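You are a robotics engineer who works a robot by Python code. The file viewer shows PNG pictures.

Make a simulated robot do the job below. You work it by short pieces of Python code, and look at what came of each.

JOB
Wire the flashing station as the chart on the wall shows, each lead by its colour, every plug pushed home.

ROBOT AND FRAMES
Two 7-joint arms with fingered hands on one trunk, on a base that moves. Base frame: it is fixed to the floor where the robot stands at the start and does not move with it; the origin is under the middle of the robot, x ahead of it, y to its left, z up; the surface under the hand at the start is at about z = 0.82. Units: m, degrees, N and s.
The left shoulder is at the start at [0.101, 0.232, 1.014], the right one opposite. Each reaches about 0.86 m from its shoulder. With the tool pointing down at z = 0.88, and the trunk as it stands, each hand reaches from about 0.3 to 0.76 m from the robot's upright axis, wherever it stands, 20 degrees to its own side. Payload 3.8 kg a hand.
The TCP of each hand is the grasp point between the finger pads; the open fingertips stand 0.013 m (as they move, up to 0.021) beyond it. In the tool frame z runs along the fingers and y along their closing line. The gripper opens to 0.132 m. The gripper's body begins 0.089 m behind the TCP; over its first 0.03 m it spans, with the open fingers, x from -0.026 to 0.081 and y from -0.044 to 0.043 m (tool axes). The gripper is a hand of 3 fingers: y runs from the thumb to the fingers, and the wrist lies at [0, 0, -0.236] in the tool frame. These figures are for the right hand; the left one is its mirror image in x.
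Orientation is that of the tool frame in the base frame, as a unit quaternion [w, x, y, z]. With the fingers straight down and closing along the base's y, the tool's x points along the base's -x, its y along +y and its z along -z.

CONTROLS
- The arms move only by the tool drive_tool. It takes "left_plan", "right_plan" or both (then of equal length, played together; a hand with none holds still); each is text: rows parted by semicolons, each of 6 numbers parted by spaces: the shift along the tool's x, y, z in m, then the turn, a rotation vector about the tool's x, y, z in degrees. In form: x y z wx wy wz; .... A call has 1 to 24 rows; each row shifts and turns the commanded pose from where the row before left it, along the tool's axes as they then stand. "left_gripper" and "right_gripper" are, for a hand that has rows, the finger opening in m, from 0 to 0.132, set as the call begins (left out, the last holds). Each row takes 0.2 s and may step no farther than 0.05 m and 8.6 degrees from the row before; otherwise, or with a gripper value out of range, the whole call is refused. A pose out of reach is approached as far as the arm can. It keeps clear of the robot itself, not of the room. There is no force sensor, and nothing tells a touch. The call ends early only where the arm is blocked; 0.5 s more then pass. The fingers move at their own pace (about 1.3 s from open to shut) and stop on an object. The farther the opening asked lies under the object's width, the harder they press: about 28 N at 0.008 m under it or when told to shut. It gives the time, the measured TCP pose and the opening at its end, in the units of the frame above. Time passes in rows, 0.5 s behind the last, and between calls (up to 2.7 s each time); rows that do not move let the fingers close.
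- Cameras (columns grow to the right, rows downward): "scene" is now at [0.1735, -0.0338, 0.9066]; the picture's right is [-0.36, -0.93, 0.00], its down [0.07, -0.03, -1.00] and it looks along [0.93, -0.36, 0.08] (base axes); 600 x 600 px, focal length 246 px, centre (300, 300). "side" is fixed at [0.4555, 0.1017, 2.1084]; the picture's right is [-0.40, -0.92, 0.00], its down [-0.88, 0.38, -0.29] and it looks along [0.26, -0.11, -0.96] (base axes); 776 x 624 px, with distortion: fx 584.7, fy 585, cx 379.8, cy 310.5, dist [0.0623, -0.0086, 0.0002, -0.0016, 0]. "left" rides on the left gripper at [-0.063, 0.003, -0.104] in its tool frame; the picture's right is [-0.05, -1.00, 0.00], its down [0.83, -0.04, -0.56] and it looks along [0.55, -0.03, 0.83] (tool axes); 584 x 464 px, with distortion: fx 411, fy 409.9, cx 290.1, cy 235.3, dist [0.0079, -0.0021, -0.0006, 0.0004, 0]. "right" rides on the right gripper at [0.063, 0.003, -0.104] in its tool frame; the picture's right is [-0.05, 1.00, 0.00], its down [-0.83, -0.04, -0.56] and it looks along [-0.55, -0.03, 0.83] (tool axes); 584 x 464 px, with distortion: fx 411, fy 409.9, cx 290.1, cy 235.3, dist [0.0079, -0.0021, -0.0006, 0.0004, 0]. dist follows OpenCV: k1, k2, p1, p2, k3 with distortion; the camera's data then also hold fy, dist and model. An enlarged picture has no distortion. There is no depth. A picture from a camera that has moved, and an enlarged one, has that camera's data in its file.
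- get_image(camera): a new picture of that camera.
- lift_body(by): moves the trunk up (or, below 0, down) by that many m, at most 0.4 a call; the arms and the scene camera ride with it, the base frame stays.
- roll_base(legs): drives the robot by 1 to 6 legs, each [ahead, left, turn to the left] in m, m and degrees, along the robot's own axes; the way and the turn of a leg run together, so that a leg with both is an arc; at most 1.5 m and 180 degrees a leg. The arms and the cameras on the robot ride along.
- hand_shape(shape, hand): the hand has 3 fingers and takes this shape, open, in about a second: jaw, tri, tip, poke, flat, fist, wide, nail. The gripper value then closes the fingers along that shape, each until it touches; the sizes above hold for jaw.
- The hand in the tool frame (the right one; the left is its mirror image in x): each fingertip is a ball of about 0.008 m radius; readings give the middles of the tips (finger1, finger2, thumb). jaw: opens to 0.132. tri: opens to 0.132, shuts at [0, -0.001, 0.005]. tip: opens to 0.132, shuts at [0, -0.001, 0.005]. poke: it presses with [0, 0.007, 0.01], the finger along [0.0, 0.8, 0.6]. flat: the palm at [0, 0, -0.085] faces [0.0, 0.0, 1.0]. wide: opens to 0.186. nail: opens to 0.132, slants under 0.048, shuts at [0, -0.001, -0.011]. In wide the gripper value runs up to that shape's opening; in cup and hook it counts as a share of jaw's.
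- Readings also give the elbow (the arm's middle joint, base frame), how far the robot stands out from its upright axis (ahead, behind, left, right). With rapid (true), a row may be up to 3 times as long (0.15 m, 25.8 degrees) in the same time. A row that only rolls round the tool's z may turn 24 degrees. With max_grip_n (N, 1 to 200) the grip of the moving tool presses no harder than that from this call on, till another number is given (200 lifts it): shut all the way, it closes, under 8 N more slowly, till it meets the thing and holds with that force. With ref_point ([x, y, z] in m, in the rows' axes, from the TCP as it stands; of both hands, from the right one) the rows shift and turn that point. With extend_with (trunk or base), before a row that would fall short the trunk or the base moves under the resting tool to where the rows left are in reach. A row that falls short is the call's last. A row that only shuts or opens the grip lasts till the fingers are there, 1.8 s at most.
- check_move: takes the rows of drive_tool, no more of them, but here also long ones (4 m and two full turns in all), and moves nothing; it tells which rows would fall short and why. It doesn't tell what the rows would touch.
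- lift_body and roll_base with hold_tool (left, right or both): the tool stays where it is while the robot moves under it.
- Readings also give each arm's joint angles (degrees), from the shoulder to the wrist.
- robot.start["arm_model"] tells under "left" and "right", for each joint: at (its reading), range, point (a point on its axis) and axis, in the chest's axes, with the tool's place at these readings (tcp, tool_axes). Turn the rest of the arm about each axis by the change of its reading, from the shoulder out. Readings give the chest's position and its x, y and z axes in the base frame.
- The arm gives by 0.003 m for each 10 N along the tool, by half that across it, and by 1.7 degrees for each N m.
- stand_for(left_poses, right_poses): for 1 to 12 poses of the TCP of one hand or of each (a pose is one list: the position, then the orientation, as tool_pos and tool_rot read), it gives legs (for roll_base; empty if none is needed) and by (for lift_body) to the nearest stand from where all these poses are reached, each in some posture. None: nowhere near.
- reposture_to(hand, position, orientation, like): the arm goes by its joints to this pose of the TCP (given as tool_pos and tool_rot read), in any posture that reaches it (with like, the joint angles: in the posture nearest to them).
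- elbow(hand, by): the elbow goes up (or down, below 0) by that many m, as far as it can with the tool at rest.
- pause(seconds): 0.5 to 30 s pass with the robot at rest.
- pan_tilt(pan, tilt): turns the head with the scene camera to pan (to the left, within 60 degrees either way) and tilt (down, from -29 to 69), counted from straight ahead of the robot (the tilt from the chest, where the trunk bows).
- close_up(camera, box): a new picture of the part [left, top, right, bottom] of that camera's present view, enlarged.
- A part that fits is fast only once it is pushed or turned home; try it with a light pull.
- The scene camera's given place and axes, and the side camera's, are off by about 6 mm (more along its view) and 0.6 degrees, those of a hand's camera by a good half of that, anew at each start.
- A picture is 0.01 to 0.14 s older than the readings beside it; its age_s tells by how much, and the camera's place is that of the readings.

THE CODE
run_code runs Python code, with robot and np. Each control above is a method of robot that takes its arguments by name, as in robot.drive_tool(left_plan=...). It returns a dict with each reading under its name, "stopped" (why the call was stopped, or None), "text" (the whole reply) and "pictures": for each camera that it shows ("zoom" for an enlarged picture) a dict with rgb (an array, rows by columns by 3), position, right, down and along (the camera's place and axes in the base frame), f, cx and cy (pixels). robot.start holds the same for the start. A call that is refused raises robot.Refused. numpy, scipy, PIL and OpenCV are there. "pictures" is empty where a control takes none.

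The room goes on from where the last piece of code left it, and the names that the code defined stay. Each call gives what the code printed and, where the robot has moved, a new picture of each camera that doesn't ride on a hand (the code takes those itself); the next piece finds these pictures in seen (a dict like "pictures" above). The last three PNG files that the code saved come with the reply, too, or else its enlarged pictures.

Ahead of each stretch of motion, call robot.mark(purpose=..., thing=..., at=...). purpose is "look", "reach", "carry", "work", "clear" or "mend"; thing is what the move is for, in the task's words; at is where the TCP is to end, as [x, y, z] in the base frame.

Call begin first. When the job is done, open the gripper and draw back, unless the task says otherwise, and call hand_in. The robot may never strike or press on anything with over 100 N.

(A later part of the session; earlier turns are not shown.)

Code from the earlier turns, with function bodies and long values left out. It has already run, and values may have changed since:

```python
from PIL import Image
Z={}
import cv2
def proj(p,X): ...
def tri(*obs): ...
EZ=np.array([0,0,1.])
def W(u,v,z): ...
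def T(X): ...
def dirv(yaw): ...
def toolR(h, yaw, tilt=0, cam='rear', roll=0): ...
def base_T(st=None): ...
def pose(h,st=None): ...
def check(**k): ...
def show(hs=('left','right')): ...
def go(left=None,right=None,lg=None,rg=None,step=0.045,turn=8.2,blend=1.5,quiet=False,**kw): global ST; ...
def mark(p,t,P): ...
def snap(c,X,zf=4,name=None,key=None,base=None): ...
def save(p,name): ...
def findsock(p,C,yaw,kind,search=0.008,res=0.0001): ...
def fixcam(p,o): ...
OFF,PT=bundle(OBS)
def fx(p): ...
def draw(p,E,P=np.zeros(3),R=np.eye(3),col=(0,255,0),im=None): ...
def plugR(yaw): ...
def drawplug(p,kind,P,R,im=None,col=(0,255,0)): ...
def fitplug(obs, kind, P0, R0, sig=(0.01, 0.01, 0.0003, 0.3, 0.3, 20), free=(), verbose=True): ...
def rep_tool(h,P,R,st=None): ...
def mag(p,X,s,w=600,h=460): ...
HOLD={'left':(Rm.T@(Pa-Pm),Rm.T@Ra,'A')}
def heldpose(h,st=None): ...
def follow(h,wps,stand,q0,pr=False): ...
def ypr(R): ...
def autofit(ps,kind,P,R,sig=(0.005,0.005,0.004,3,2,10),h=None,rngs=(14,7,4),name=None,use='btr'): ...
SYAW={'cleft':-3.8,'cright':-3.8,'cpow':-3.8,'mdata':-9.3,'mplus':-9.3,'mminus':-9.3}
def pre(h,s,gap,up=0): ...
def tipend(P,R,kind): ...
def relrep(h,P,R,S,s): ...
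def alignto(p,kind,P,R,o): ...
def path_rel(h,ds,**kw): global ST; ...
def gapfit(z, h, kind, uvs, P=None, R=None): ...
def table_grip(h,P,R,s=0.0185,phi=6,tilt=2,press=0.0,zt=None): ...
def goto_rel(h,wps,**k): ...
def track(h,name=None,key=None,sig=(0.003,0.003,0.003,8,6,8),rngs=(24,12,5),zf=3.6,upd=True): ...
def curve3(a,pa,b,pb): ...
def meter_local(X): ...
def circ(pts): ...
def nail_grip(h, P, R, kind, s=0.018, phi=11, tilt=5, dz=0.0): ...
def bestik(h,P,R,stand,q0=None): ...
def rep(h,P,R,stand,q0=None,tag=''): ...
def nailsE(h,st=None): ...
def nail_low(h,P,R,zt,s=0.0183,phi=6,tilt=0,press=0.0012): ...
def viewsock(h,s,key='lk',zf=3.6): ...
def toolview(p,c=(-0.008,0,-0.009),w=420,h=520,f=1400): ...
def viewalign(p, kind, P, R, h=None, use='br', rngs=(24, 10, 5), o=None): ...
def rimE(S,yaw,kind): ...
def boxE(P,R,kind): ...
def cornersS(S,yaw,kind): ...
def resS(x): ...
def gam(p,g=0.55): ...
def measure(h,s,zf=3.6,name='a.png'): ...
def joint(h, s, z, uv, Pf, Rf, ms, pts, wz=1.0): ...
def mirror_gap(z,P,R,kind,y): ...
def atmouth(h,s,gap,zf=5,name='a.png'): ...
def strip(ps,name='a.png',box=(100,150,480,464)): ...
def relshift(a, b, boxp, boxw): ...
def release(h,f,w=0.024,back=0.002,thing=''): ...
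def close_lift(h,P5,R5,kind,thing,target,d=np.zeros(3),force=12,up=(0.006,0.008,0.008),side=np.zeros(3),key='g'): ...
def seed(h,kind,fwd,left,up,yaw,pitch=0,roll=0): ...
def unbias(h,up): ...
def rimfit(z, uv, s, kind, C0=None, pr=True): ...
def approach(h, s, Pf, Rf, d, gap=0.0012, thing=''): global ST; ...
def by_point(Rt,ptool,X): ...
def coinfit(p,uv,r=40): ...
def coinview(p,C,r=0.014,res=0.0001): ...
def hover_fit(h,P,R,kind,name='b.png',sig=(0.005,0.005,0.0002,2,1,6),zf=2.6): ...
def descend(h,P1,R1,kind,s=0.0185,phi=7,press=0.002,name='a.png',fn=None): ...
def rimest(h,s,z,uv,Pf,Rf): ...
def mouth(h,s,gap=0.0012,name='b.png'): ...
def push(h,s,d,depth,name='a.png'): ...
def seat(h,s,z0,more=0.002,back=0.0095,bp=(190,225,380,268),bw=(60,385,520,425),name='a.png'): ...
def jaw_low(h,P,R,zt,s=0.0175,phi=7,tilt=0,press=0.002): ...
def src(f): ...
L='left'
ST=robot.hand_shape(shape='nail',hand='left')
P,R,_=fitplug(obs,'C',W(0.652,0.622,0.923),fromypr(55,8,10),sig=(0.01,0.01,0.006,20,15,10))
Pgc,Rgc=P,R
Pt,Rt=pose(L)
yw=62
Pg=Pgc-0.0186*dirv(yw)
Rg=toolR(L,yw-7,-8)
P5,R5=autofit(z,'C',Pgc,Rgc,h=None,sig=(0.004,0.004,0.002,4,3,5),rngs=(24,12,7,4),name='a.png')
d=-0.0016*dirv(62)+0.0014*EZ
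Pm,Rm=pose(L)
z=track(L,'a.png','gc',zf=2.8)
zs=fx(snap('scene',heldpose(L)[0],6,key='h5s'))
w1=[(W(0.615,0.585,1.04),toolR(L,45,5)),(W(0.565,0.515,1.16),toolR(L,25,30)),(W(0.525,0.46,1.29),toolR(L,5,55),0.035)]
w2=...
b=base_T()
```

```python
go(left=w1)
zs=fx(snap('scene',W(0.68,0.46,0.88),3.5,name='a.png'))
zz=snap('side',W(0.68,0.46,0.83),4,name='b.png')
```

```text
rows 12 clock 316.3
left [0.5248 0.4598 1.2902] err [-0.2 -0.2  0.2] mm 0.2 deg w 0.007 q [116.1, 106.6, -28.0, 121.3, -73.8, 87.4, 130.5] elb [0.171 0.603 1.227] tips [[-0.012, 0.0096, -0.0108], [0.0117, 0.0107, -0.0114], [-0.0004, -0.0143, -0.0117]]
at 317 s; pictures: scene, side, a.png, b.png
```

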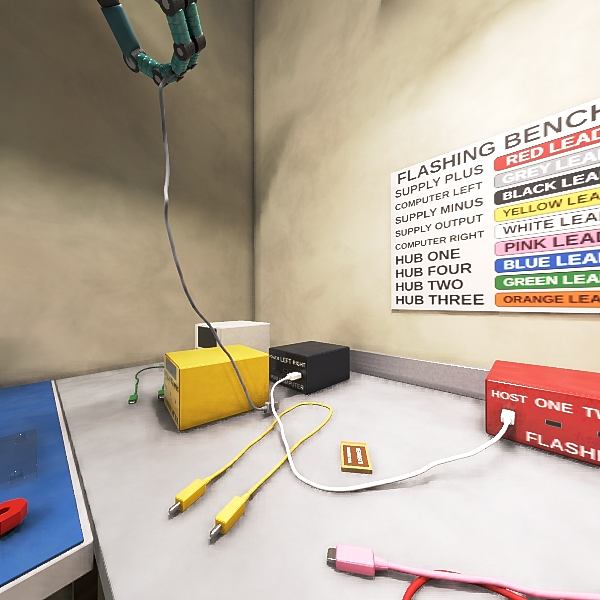

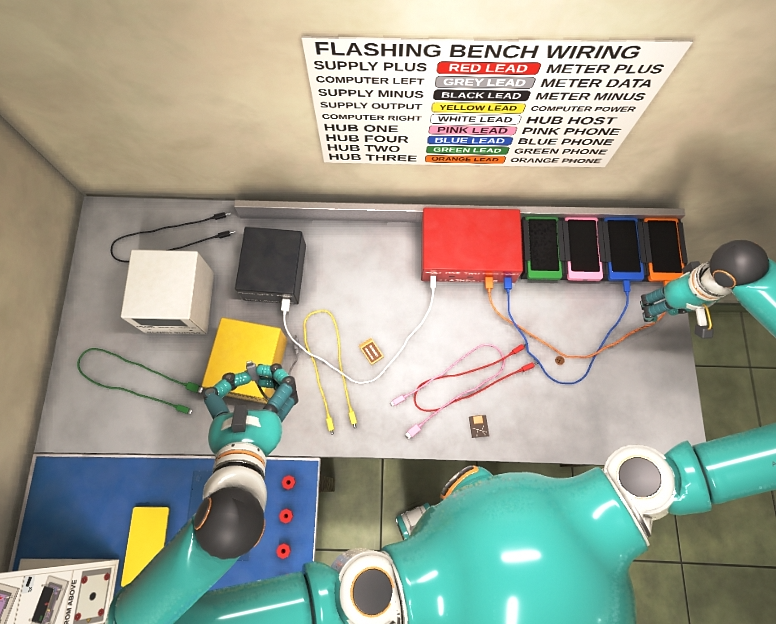

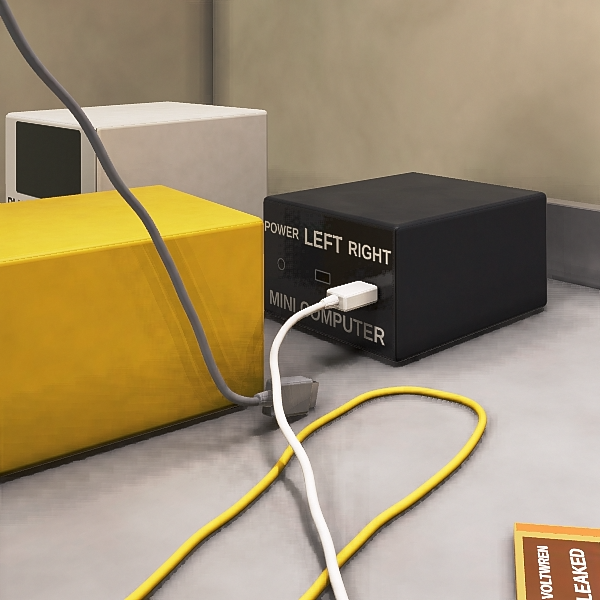

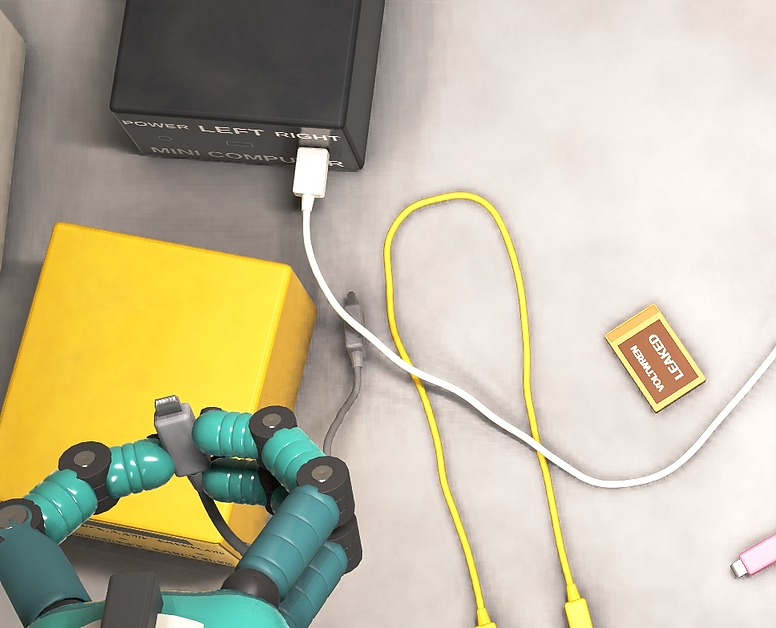

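```python
w2=[(W(0.515,0.445,1.375),toolR(L,0,66),0.025),(W(0.575,0.425,1.46),toolR(L,-8,75),0.03),(W(0.70,0.37,1.46),toolR(L,-18,75),0.03),(W(0.80,0.335,1.455),toolR(L,-22,75),0.02)]
go(left=w2)
zs=fx(snap('scene',W(0.79,0.34,0.90),4,name='a.png',key='k1s'))
zz=fx(snap('side',W(0.79,0.34,0.88),4,name='b.png',key='k1'))
```

```text
rows 19 clock 321.3
left [0.8026 0.3368 1.454 ] err [ 2.6  1.8 -1. ] mm 0.4 deg w 0.0071 q [134.2, 54.8, -39.7, 66.8, -93.5, 69.0, 99.2] elb [0.43  0.5   1.276] tips [[-0.012, 0.0096, -0.0108], [0.0117, 0.0107, -0.0114], [-0.0004, -0.0143, -0.0117]]
at 322 s; pictures: scene, side, a.png, b.png
```

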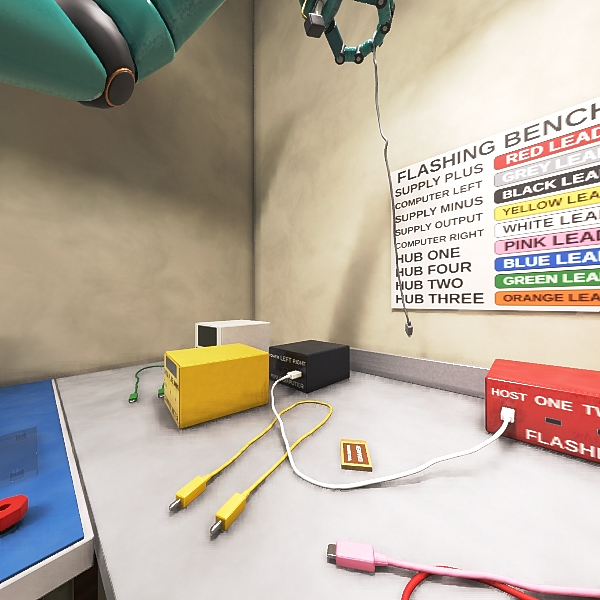

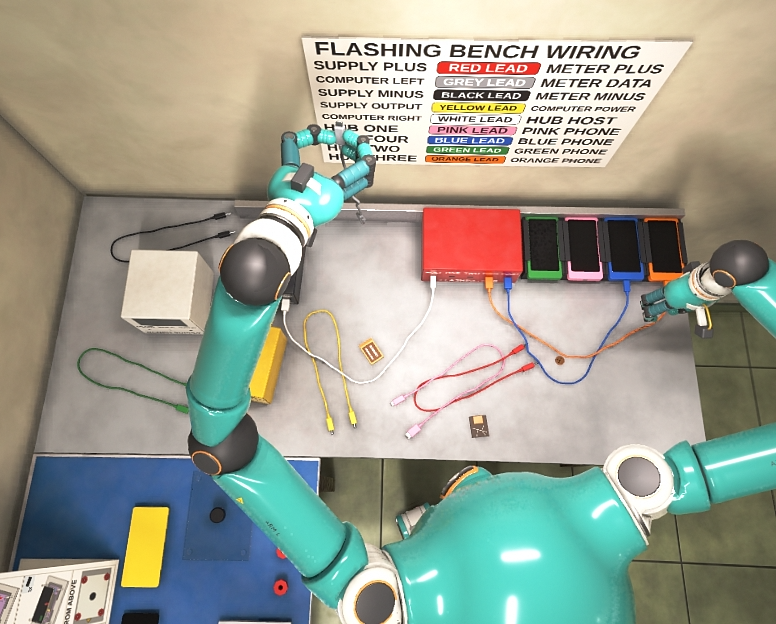

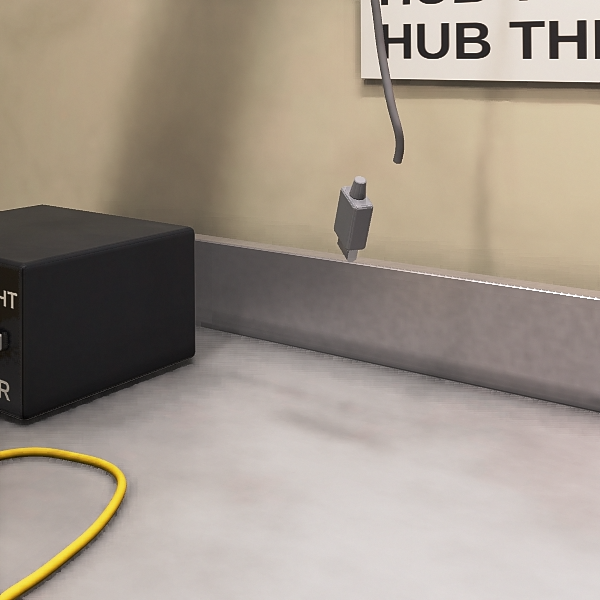

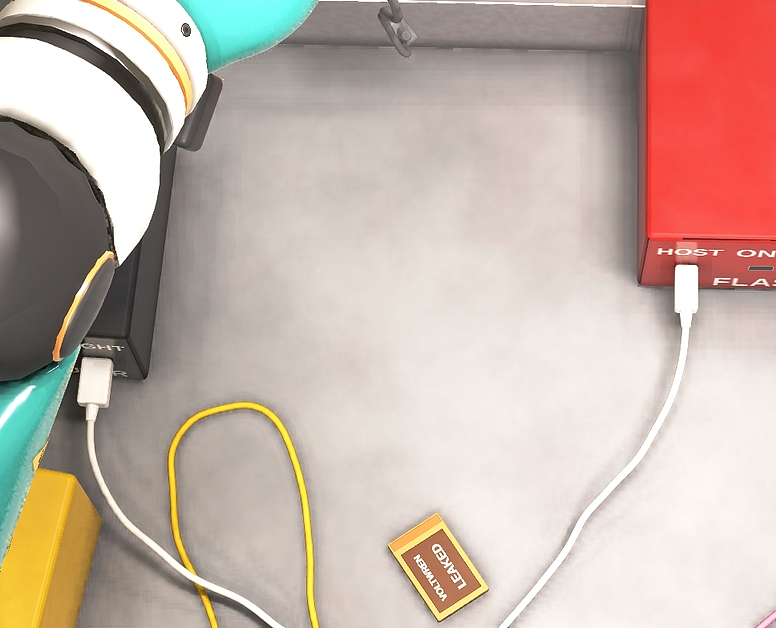

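```python
def hang(key='k1',X=W(0.81,0.335,0.90),zf=4):
    zs=fx(snap('scene',X,zf,name='a.png',key=key+'s')); zz=fx(snap('side',X,zf,name='b.png',key=key))
hang()
```

```text
at 325 s; pictures: a.png, b.png
```

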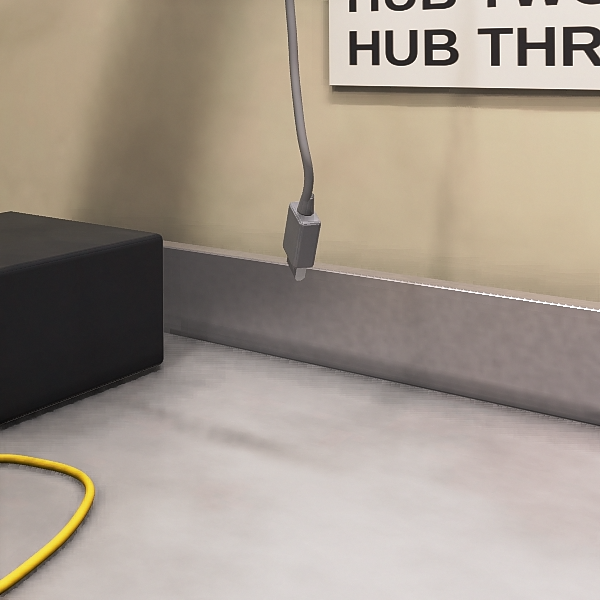

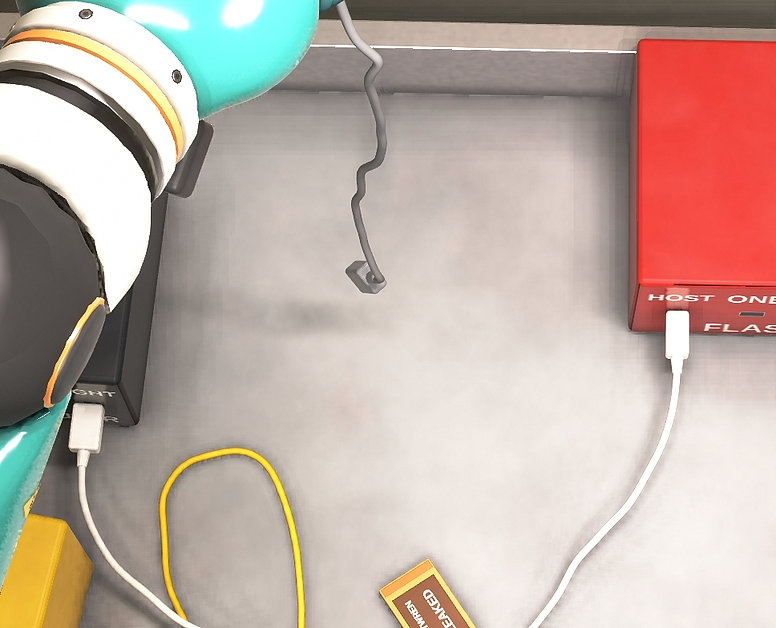

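```python
X,e=tri((Z['k1s'],307,197),(Z['k1'],380,280)); print(T(X).round(4),e)
ST=robot.pause(seconds=1.8)
hang('k2')
```

```text
[0.8138 0.3357 0.9439] [0.0020075626201607275, 0.0020075626201606985]
at 329 s; pictures: scene, side, a.png, b.png
```

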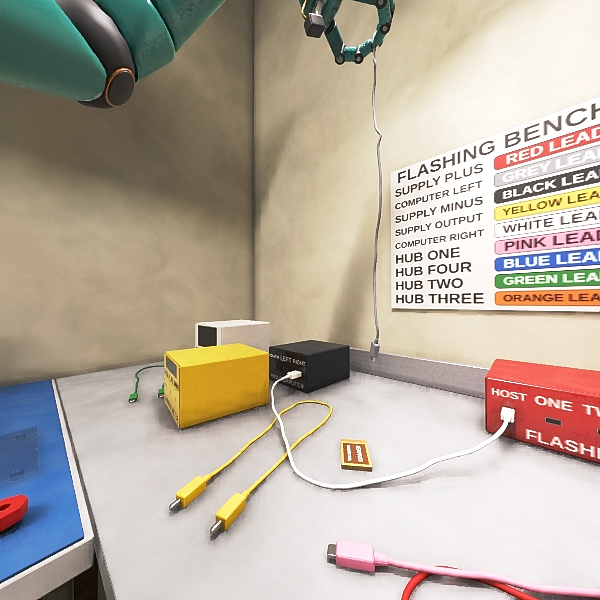

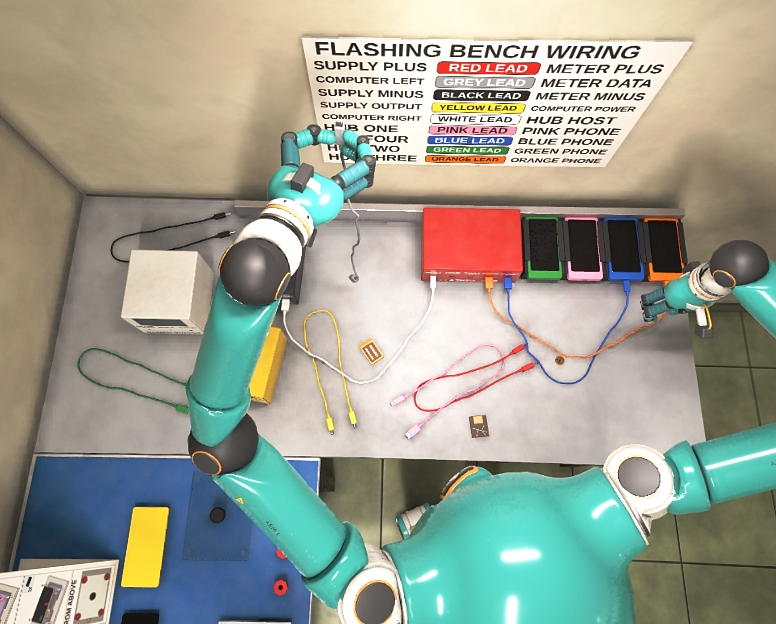

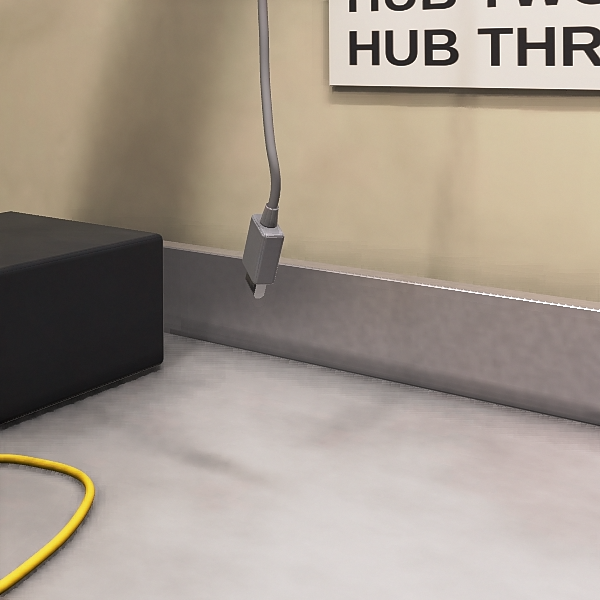

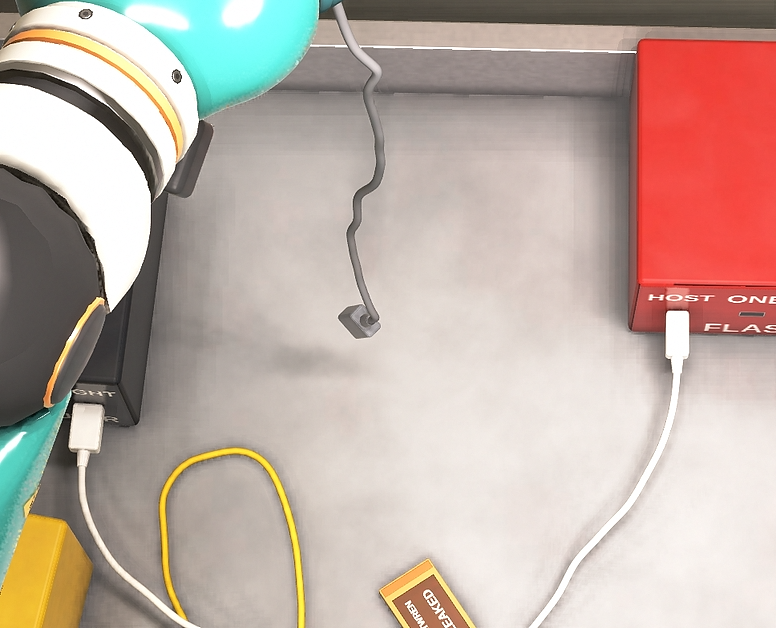

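```python
w3=[(W(0.852,0.307,1.387),toolR(L,-18,72),0.02),(W(0.80,0.34,1.366),toolR(L,-18,70),0.016),(W(0.742,0.382,1.322),toolR(L,-18,65),0.02)]
w4=[(W(0.655,0.435,1.225),toolR(L,-15,52),0.03),(W(0.56,0.475,1.125),toolR(L,-5,36),0.03),(W(0.49,0.54,1.03),toolR(L,5,20),0.03),(W(0.485,0.62,0.945),toolR(L,-5,6),0.03)]
check(left=w3+w4)
go(left=w3)
hang('k3',W(0.80,0.35,0.85),4)
```

```text
N 33 every row is in reach
left fingertips at the last pose, as now bent (base frame): [[0.684, 0.358, 0.955], [0.704, 0.345, 0.957], [0.706, 0.373, 0.957]]
rows 15 clock 332.7
left [0.7427 0.3853 1.3223] err [0.7 3.3 0.3] mm 0.1 deg w 0.0071 q [118.9, 72.9, -39.4, 94.8, -88.9, 70.2, 109.7] elb [0.359 0.58  1.216] tips [[-0.012, 0.0096, -0.0108], [0.0117, 0.0107, -0.0114], [-0.0004, -0.0143, -0.0117]]
at 333 s; pictures: scene, side, a.png, b.png
```

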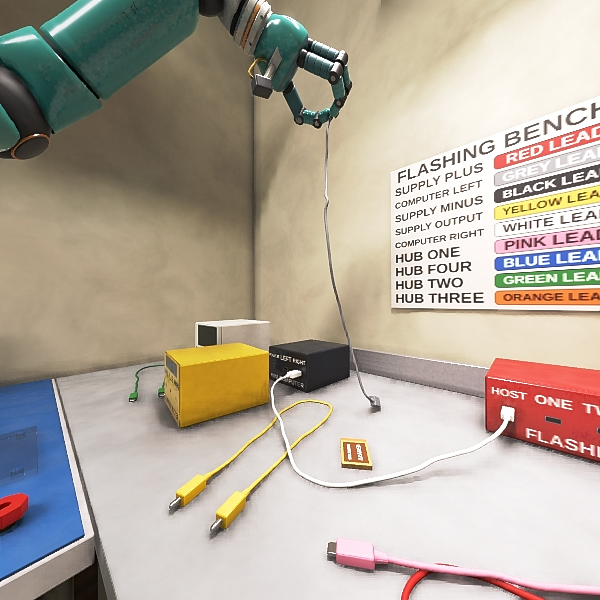

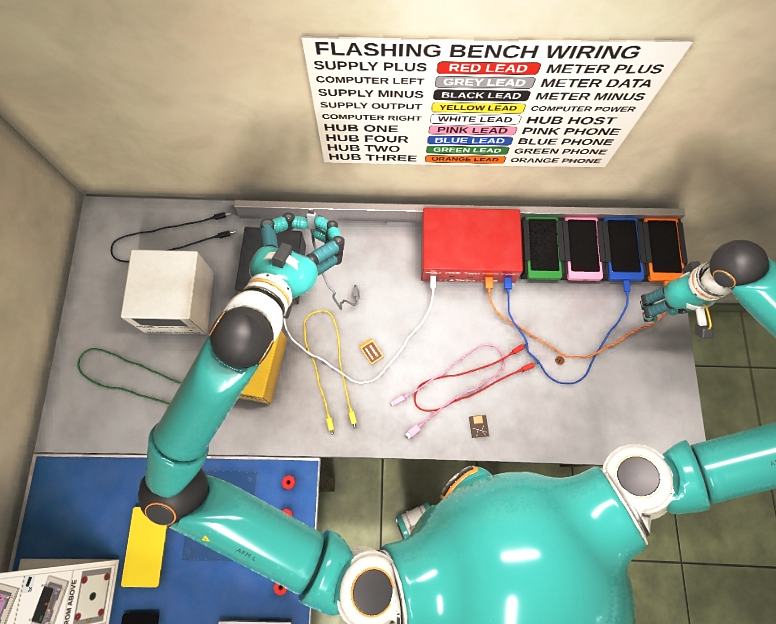

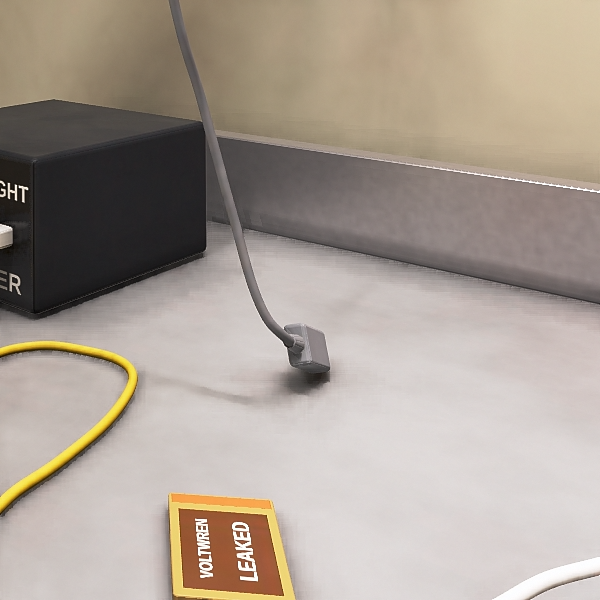

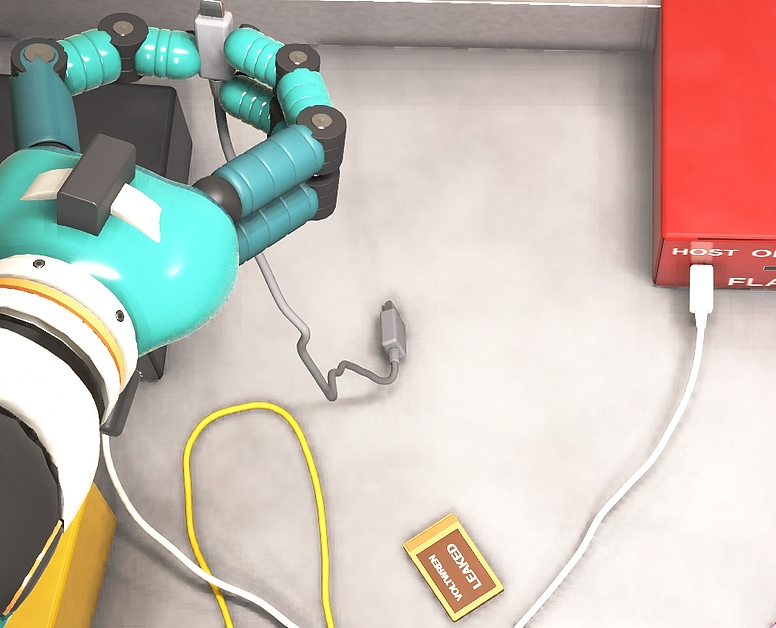

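```python
w4=[(W(0.665,0.44,1.225),toolR(L,-15,52),0.03),(W(0.57,0.48,1.125),toolR(L,-5,36),0.03)]
go(left=w4)
hang('k3',W(0.74,0.40,0.86),3)
```

```text
rows 11 clock 335.6
left [0.5702 0.4809 1.1246] err [ 0.2  0.9 -0.4] mm 0.4 deg w 0.0071 q [96.3, 107.4, -37.1, 122.7, -71.1, 75.3, 114.3] elb [0.18  0.609 1.205] tips [[-0.012, 0.0096, -0.0108], [0.0117, 0.0107, -0.0114], [-0.0004, -0.0143, -0.0117]]
at 336 s; pictures: scene, side, a.png, b.png
```

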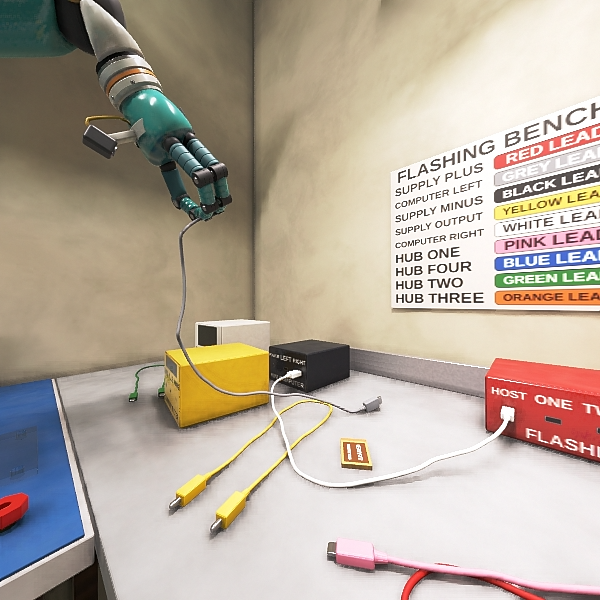

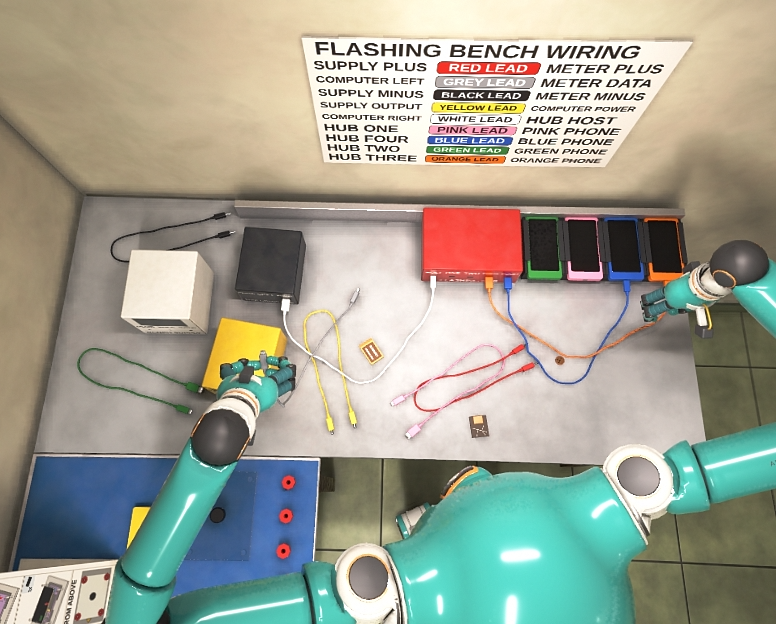

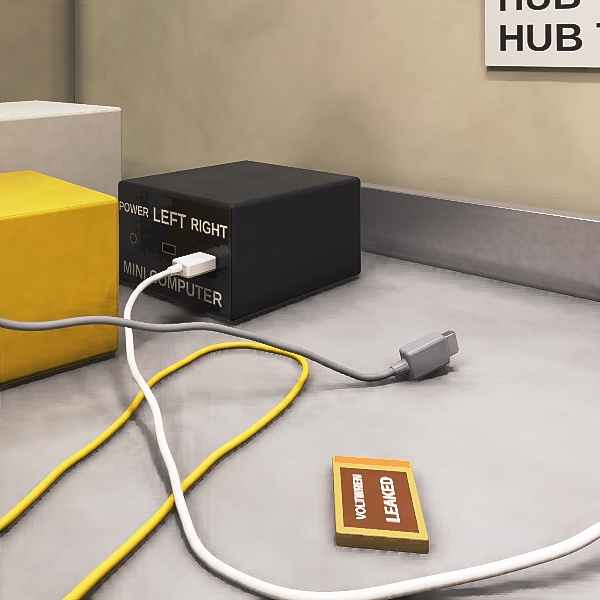

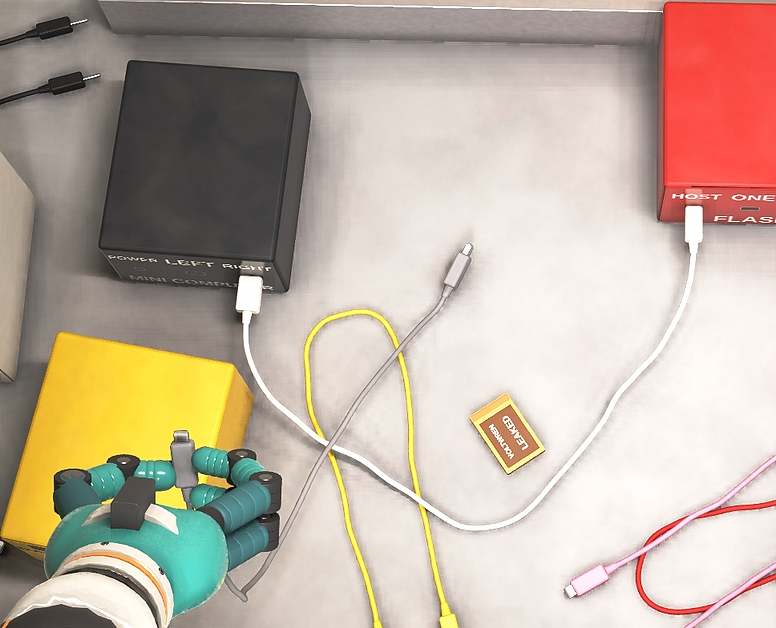

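```python
seed(L,'C',18.6,3.2,9.6,7.6,1.0,4.0)
Pp,Rp=pre(L,'mdata',0.012); f=plugR(SYAW['mdata'])[:,0]; print(T(Pp))
w5=[(W(0.50,0.535,1.04),toolR(L,0,20),0.03),(W(0.485,0.615,0.95),toolR(L,-10,6),0.03),(Pp-0.018*f+0.012*EZ,Rp,0.025),(Pp,Rp,0.01)]
check(left=w5)
go(left=w5,blend=1.2)
z,zs=viewsock(L,'mdata',zf=3.2); save(z,'a.png'); save(zs,'b.png')
zz=fx(snap('scene',W(0.70,0.42,0.84),2.5,name='c.png'))
```

```text
[0.5193 0.6328 0.8511]
N 16 every row is in reach
left fingertips at the last pose, as now bent (base frame): [[0.722, 0.358, 0.862], [0.739, 0.342, 0.863], [0.747, 0.368, 0.862]]
rows 16 clock 339.2
left [0.5201 0.6327 0.8509] err [ 0.8 -0.1 -0.2] mm 0.3 deg w 0.007 q [77.1, 95.9, -61.7, 97.2, -78.4, 78.0, 73.5] elb [0.229 0.625 1.145] tips [[-0.012, 0.0096, -0.0108], [0.0117, 0.0107, -0.0114], [-0.0004, -0.0143, -0.0117]]
at 339 s; pictures: scene, side, a.png, b.png, c.png
```

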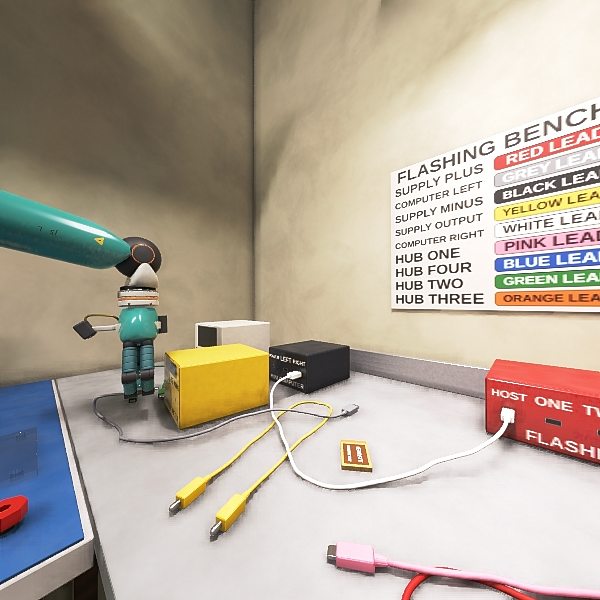

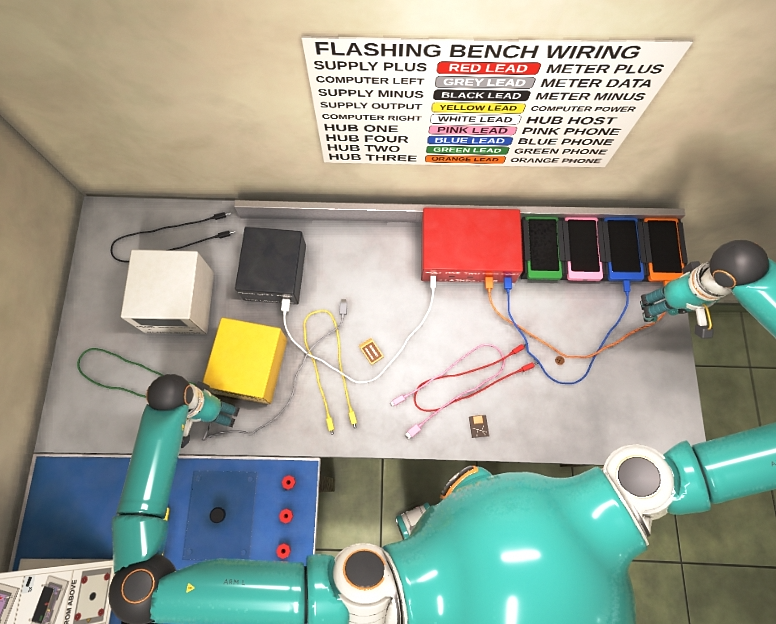

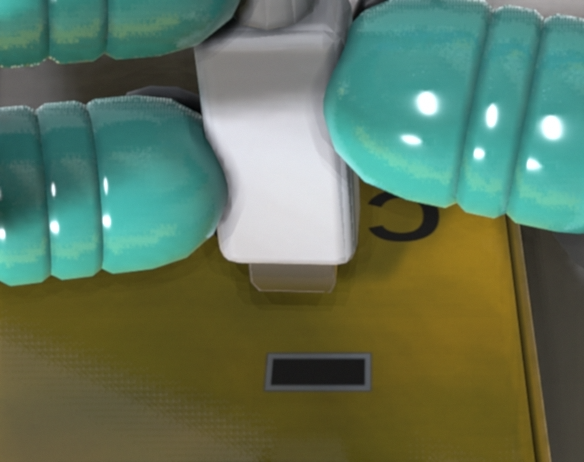

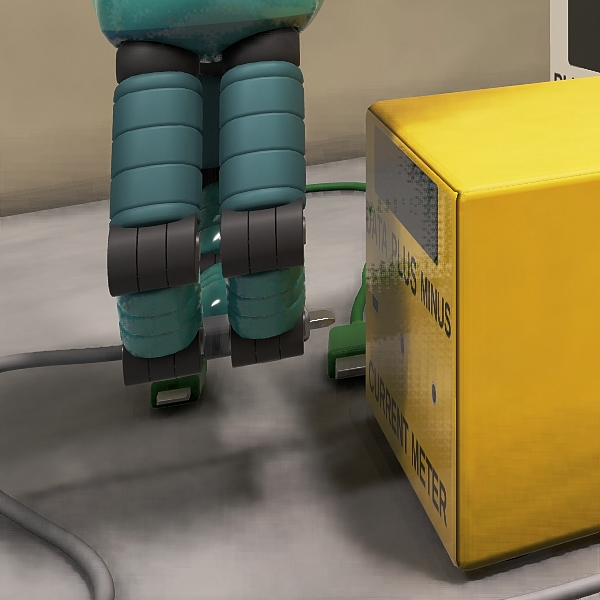

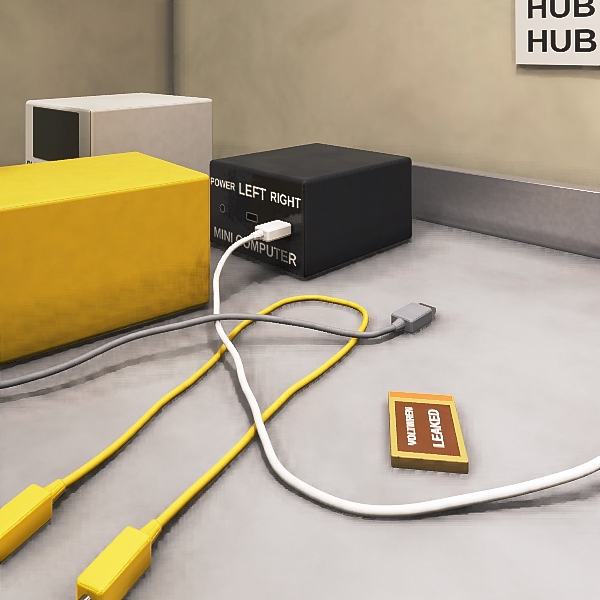

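```python
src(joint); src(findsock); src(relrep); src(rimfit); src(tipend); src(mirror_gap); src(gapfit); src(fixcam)
z,zs,Pf,Rf,uv,X,im=measure(L,'mdata',zf=3.2)
S,d=rimest(L,'mdata',z,uv,Pf,Rf)
m=mag(zs,(345,312),6,w=700,h=460); save(m,'b.png'); save(draw(m,rimE(S,SYAW['mdata'],'C'),im=drawplug(m,'C',Pf,Rf)),'c.png')
```

```text
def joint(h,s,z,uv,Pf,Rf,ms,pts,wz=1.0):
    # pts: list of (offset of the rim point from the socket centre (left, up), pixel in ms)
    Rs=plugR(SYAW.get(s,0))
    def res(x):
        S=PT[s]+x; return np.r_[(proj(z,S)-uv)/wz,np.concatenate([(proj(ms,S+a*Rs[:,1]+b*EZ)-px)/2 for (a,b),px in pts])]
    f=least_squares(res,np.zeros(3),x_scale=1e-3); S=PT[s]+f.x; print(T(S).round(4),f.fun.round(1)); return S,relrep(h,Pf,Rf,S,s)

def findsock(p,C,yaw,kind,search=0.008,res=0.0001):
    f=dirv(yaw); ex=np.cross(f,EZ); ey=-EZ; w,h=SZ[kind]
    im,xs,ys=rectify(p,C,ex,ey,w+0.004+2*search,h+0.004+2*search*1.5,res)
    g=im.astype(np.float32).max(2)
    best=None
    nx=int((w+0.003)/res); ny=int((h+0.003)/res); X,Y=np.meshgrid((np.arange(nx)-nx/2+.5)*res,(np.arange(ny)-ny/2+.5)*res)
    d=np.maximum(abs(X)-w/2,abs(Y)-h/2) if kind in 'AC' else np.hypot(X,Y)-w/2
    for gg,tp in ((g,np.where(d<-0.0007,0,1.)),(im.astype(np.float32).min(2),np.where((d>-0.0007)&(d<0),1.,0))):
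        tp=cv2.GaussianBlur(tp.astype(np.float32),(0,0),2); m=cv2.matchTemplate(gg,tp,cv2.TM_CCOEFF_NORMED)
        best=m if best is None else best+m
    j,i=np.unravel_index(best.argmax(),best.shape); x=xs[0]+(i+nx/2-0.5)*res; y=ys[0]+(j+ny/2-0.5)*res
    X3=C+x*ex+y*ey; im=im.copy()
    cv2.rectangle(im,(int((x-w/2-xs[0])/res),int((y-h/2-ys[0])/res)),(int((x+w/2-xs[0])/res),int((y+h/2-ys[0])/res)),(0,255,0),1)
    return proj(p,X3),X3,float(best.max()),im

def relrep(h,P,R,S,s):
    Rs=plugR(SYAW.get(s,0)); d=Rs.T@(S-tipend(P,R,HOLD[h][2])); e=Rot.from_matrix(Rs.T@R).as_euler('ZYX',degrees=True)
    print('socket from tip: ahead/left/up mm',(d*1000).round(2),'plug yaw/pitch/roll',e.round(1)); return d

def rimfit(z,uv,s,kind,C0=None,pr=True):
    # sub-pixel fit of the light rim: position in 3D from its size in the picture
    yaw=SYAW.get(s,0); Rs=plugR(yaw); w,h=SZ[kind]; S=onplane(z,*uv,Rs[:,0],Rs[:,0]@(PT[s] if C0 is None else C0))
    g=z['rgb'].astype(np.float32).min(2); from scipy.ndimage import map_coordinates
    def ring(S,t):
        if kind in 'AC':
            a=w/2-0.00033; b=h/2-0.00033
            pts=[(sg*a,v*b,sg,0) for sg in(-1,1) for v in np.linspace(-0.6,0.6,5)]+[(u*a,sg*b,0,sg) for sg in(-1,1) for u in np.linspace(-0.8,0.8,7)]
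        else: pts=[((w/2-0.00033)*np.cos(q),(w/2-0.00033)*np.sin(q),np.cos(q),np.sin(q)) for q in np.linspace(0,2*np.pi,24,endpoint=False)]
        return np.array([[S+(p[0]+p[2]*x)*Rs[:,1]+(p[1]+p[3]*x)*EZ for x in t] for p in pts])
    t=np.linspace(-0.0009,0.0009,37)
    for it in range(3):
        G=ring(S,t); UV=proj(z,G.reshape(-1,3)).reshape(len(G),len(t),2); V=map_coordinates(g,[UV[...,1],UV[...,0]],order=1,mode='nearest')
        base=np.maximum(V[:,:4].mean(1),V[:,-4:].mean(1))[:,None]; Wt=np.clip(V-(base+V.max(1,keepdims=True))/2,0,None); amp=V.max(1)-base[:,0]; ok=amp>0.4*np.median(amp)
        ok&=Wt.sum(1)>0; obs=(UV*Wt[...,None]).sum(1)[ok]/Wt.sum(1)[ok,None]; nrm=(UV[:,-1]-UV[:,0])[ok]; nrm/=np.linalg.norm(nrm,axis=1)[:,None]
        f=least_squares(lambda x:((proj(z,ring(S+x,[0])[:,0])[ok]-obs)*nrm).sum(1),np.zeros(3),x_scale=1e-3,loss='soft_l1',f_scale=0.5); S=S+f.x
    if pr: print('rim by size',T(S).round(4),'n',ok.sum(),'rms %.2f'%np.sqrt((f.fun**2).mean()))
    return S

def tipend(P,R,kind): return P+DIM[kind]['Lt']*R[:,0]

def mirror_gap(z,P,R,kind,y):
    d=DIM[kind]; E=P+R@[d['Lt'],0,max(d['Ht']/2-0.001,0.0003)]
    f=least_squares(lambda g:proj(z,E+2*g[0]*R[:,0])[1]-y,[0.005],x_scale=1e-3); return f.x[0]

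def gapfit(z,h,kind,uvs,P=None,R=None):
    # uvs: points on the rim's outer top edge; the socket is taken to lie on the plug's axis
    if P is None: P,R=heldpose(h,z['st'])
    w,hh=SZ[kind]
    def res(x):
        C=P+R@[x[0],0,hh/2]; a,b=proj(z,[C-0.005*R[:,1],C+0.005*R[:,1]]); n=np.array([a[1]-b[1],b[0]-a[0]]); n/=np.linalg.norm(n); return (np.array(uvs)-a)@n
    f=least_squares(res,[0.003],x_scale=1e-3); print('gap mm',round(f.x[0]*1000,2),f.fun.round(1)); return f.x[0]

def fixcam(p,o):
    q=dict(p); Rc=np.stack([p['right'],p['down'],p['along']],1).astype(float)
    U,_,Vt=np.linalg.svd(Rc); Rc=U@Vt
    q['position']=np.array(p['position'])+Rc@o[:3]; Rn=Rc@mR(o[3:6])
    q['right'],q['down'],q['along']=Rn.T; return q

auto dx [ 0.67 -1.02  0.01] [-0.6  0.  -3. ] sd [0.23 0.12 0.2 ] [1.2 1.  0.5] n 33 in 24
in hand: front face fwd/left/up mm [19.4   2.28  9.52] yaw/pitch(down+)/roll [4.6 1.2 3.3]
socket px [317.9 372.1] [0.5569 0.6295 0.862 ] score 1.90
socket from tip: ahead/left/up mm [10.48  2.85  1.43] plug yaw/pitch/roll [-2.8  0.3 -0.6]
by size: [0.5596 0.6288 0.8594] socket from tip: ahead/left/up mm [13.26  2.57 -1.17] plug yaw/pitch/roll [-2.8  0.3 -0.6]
at 339 s; pictures: a.png, b.png, c.png
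```

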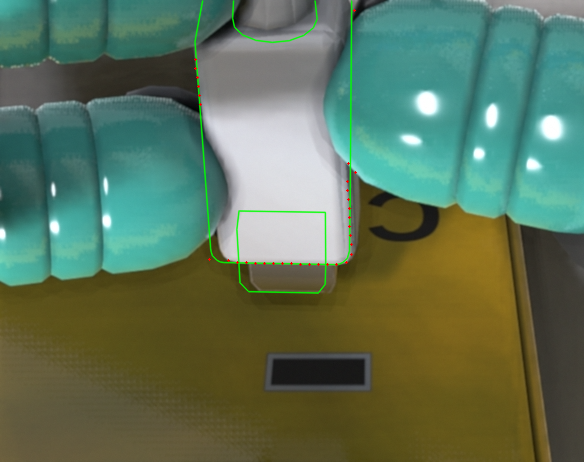

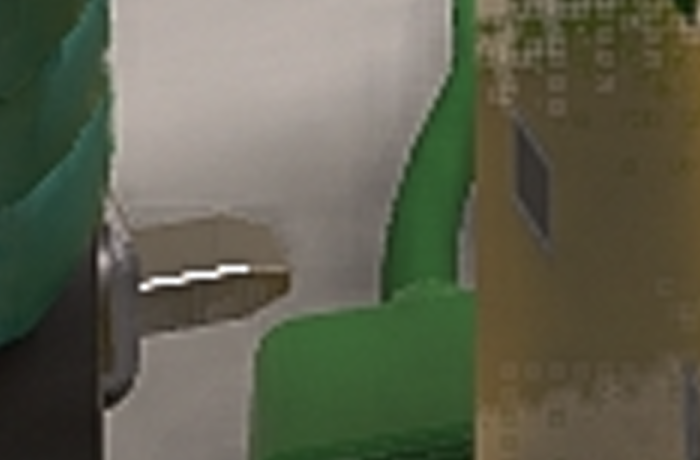

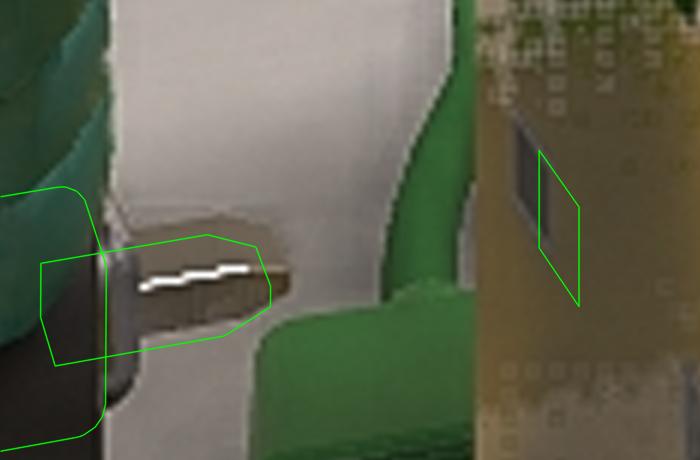

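```python
P,R=heldpose(L); z=fx(snap(L,P-0.002*R[:,0],4.2,key='m1'))
g=gam(z,0.6); im=cv2.resize(g['rgb'],None,fx=2,fy=2,interpolation=cv2.INTER_CUBIC); Image.fromarray(im).save('a.png')
```

```text
at 339 s; pictures: a.png
```

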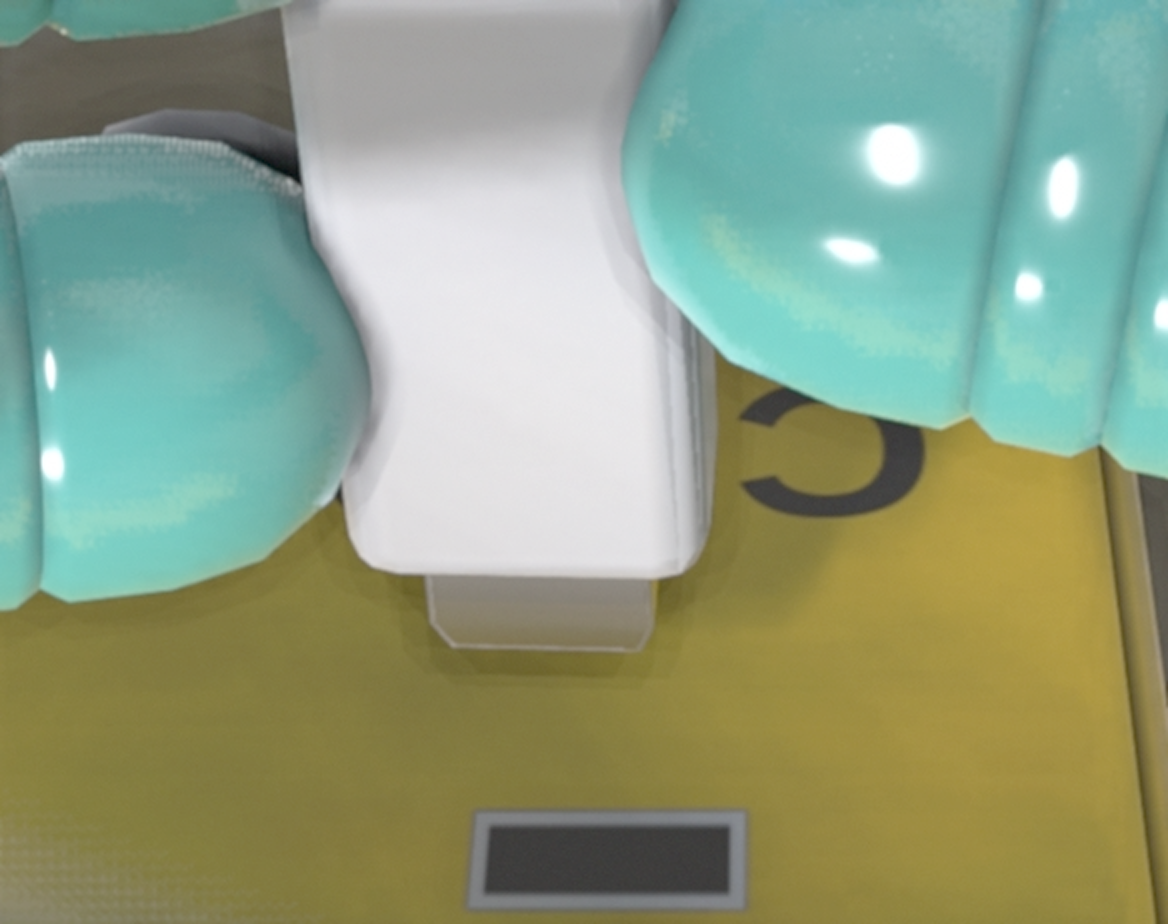

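```python
z=Z['m1']; hb=lambda L_:[(u/2,v/2) for u,v in L_]
obs=[(z,{'b':hb([(282,20),(290,80),(298,160),(344,505),(400,574),(550,577),(670,577),(711,500),(715,440),(716,370)]),'t':hb([(427,585),(430,615),(465,649),(550,650),(630,652),(656,585),(654,618)])})]
P,R=heldpose(L)
Pf,Rf,_=fitplug(obs,'C',P,R,sig=(0.003,0.003,0.0007,10,2,4)); rep_tool(L,Pf,Rf); print(ypr(Rf).round(1))
uv,X,sc,im=findsock(z,PT['mdata'],SYAW['mdata'],'C'); relrep(L,Pf,Rf,X,'mdata')
Sr=rimfit(z,uv,'mdata','C'); relrep(L,Pf,Rf,Sr,'mdata')
save(draw(gam(z,0.6),rimE(X,SYAW['mdata'],'C'),im=drawplug(gam(z,0.6),'C',Pf,Rf)),'a.png')
m=mag(Z['lks'],(345,312),6,w=700,h=460)
save(draw(m,rimE(X,SYAW['mdata'],'C'),im=drawplug(m,'C',Pf,Rf)),'c.png')
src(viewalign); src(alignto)
```

```text
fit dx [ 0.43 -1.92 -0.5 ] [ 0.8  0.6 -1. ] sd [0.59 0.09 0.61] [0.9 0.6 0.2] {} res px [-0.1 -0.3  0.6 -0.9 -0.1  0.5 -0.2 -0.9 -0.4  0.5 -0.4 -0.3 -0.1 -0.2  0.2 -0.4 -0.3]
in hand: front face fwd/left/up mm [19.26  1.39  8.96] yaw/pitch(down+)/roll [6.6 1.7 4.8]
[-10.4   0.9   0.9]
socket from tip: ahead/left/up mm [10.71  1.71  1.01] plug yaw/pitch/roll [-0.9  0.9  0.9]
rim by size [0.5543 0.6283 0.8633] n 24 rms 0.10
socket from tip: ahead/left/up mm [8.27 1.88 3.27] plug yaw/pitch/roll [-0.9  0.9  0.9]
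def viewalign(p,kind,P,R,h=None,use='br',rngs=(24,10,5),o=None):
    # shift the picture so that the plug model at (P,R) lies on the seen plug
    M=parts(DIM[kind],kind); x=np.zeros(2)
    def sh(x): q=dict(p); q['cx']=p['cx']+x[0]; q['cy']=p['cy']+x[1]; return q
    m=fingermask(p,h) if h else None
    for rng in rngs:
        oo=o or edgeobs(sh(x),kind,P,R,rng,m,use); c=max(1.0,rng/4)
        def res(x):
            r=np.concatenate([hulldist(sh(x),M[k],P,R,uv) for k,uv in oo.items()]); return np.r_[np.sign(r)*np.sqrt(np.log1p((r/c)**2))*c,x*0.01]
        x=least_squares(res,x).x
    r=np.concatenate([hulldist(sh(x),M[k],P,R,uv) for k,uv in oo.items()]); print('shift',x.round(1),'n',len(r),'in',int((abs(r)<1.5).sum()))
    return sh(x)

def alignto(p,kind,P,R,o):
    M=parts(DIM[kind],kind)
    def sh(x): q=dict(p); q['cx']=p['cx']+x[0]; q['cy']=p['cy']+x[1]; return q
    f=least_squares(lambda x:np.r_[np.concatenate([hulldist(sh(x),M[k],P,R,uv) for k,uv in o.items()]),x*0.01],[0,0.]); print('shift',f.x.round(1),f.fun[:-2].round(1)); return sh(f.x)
at 339 s; pictures: a.png, c.png
```

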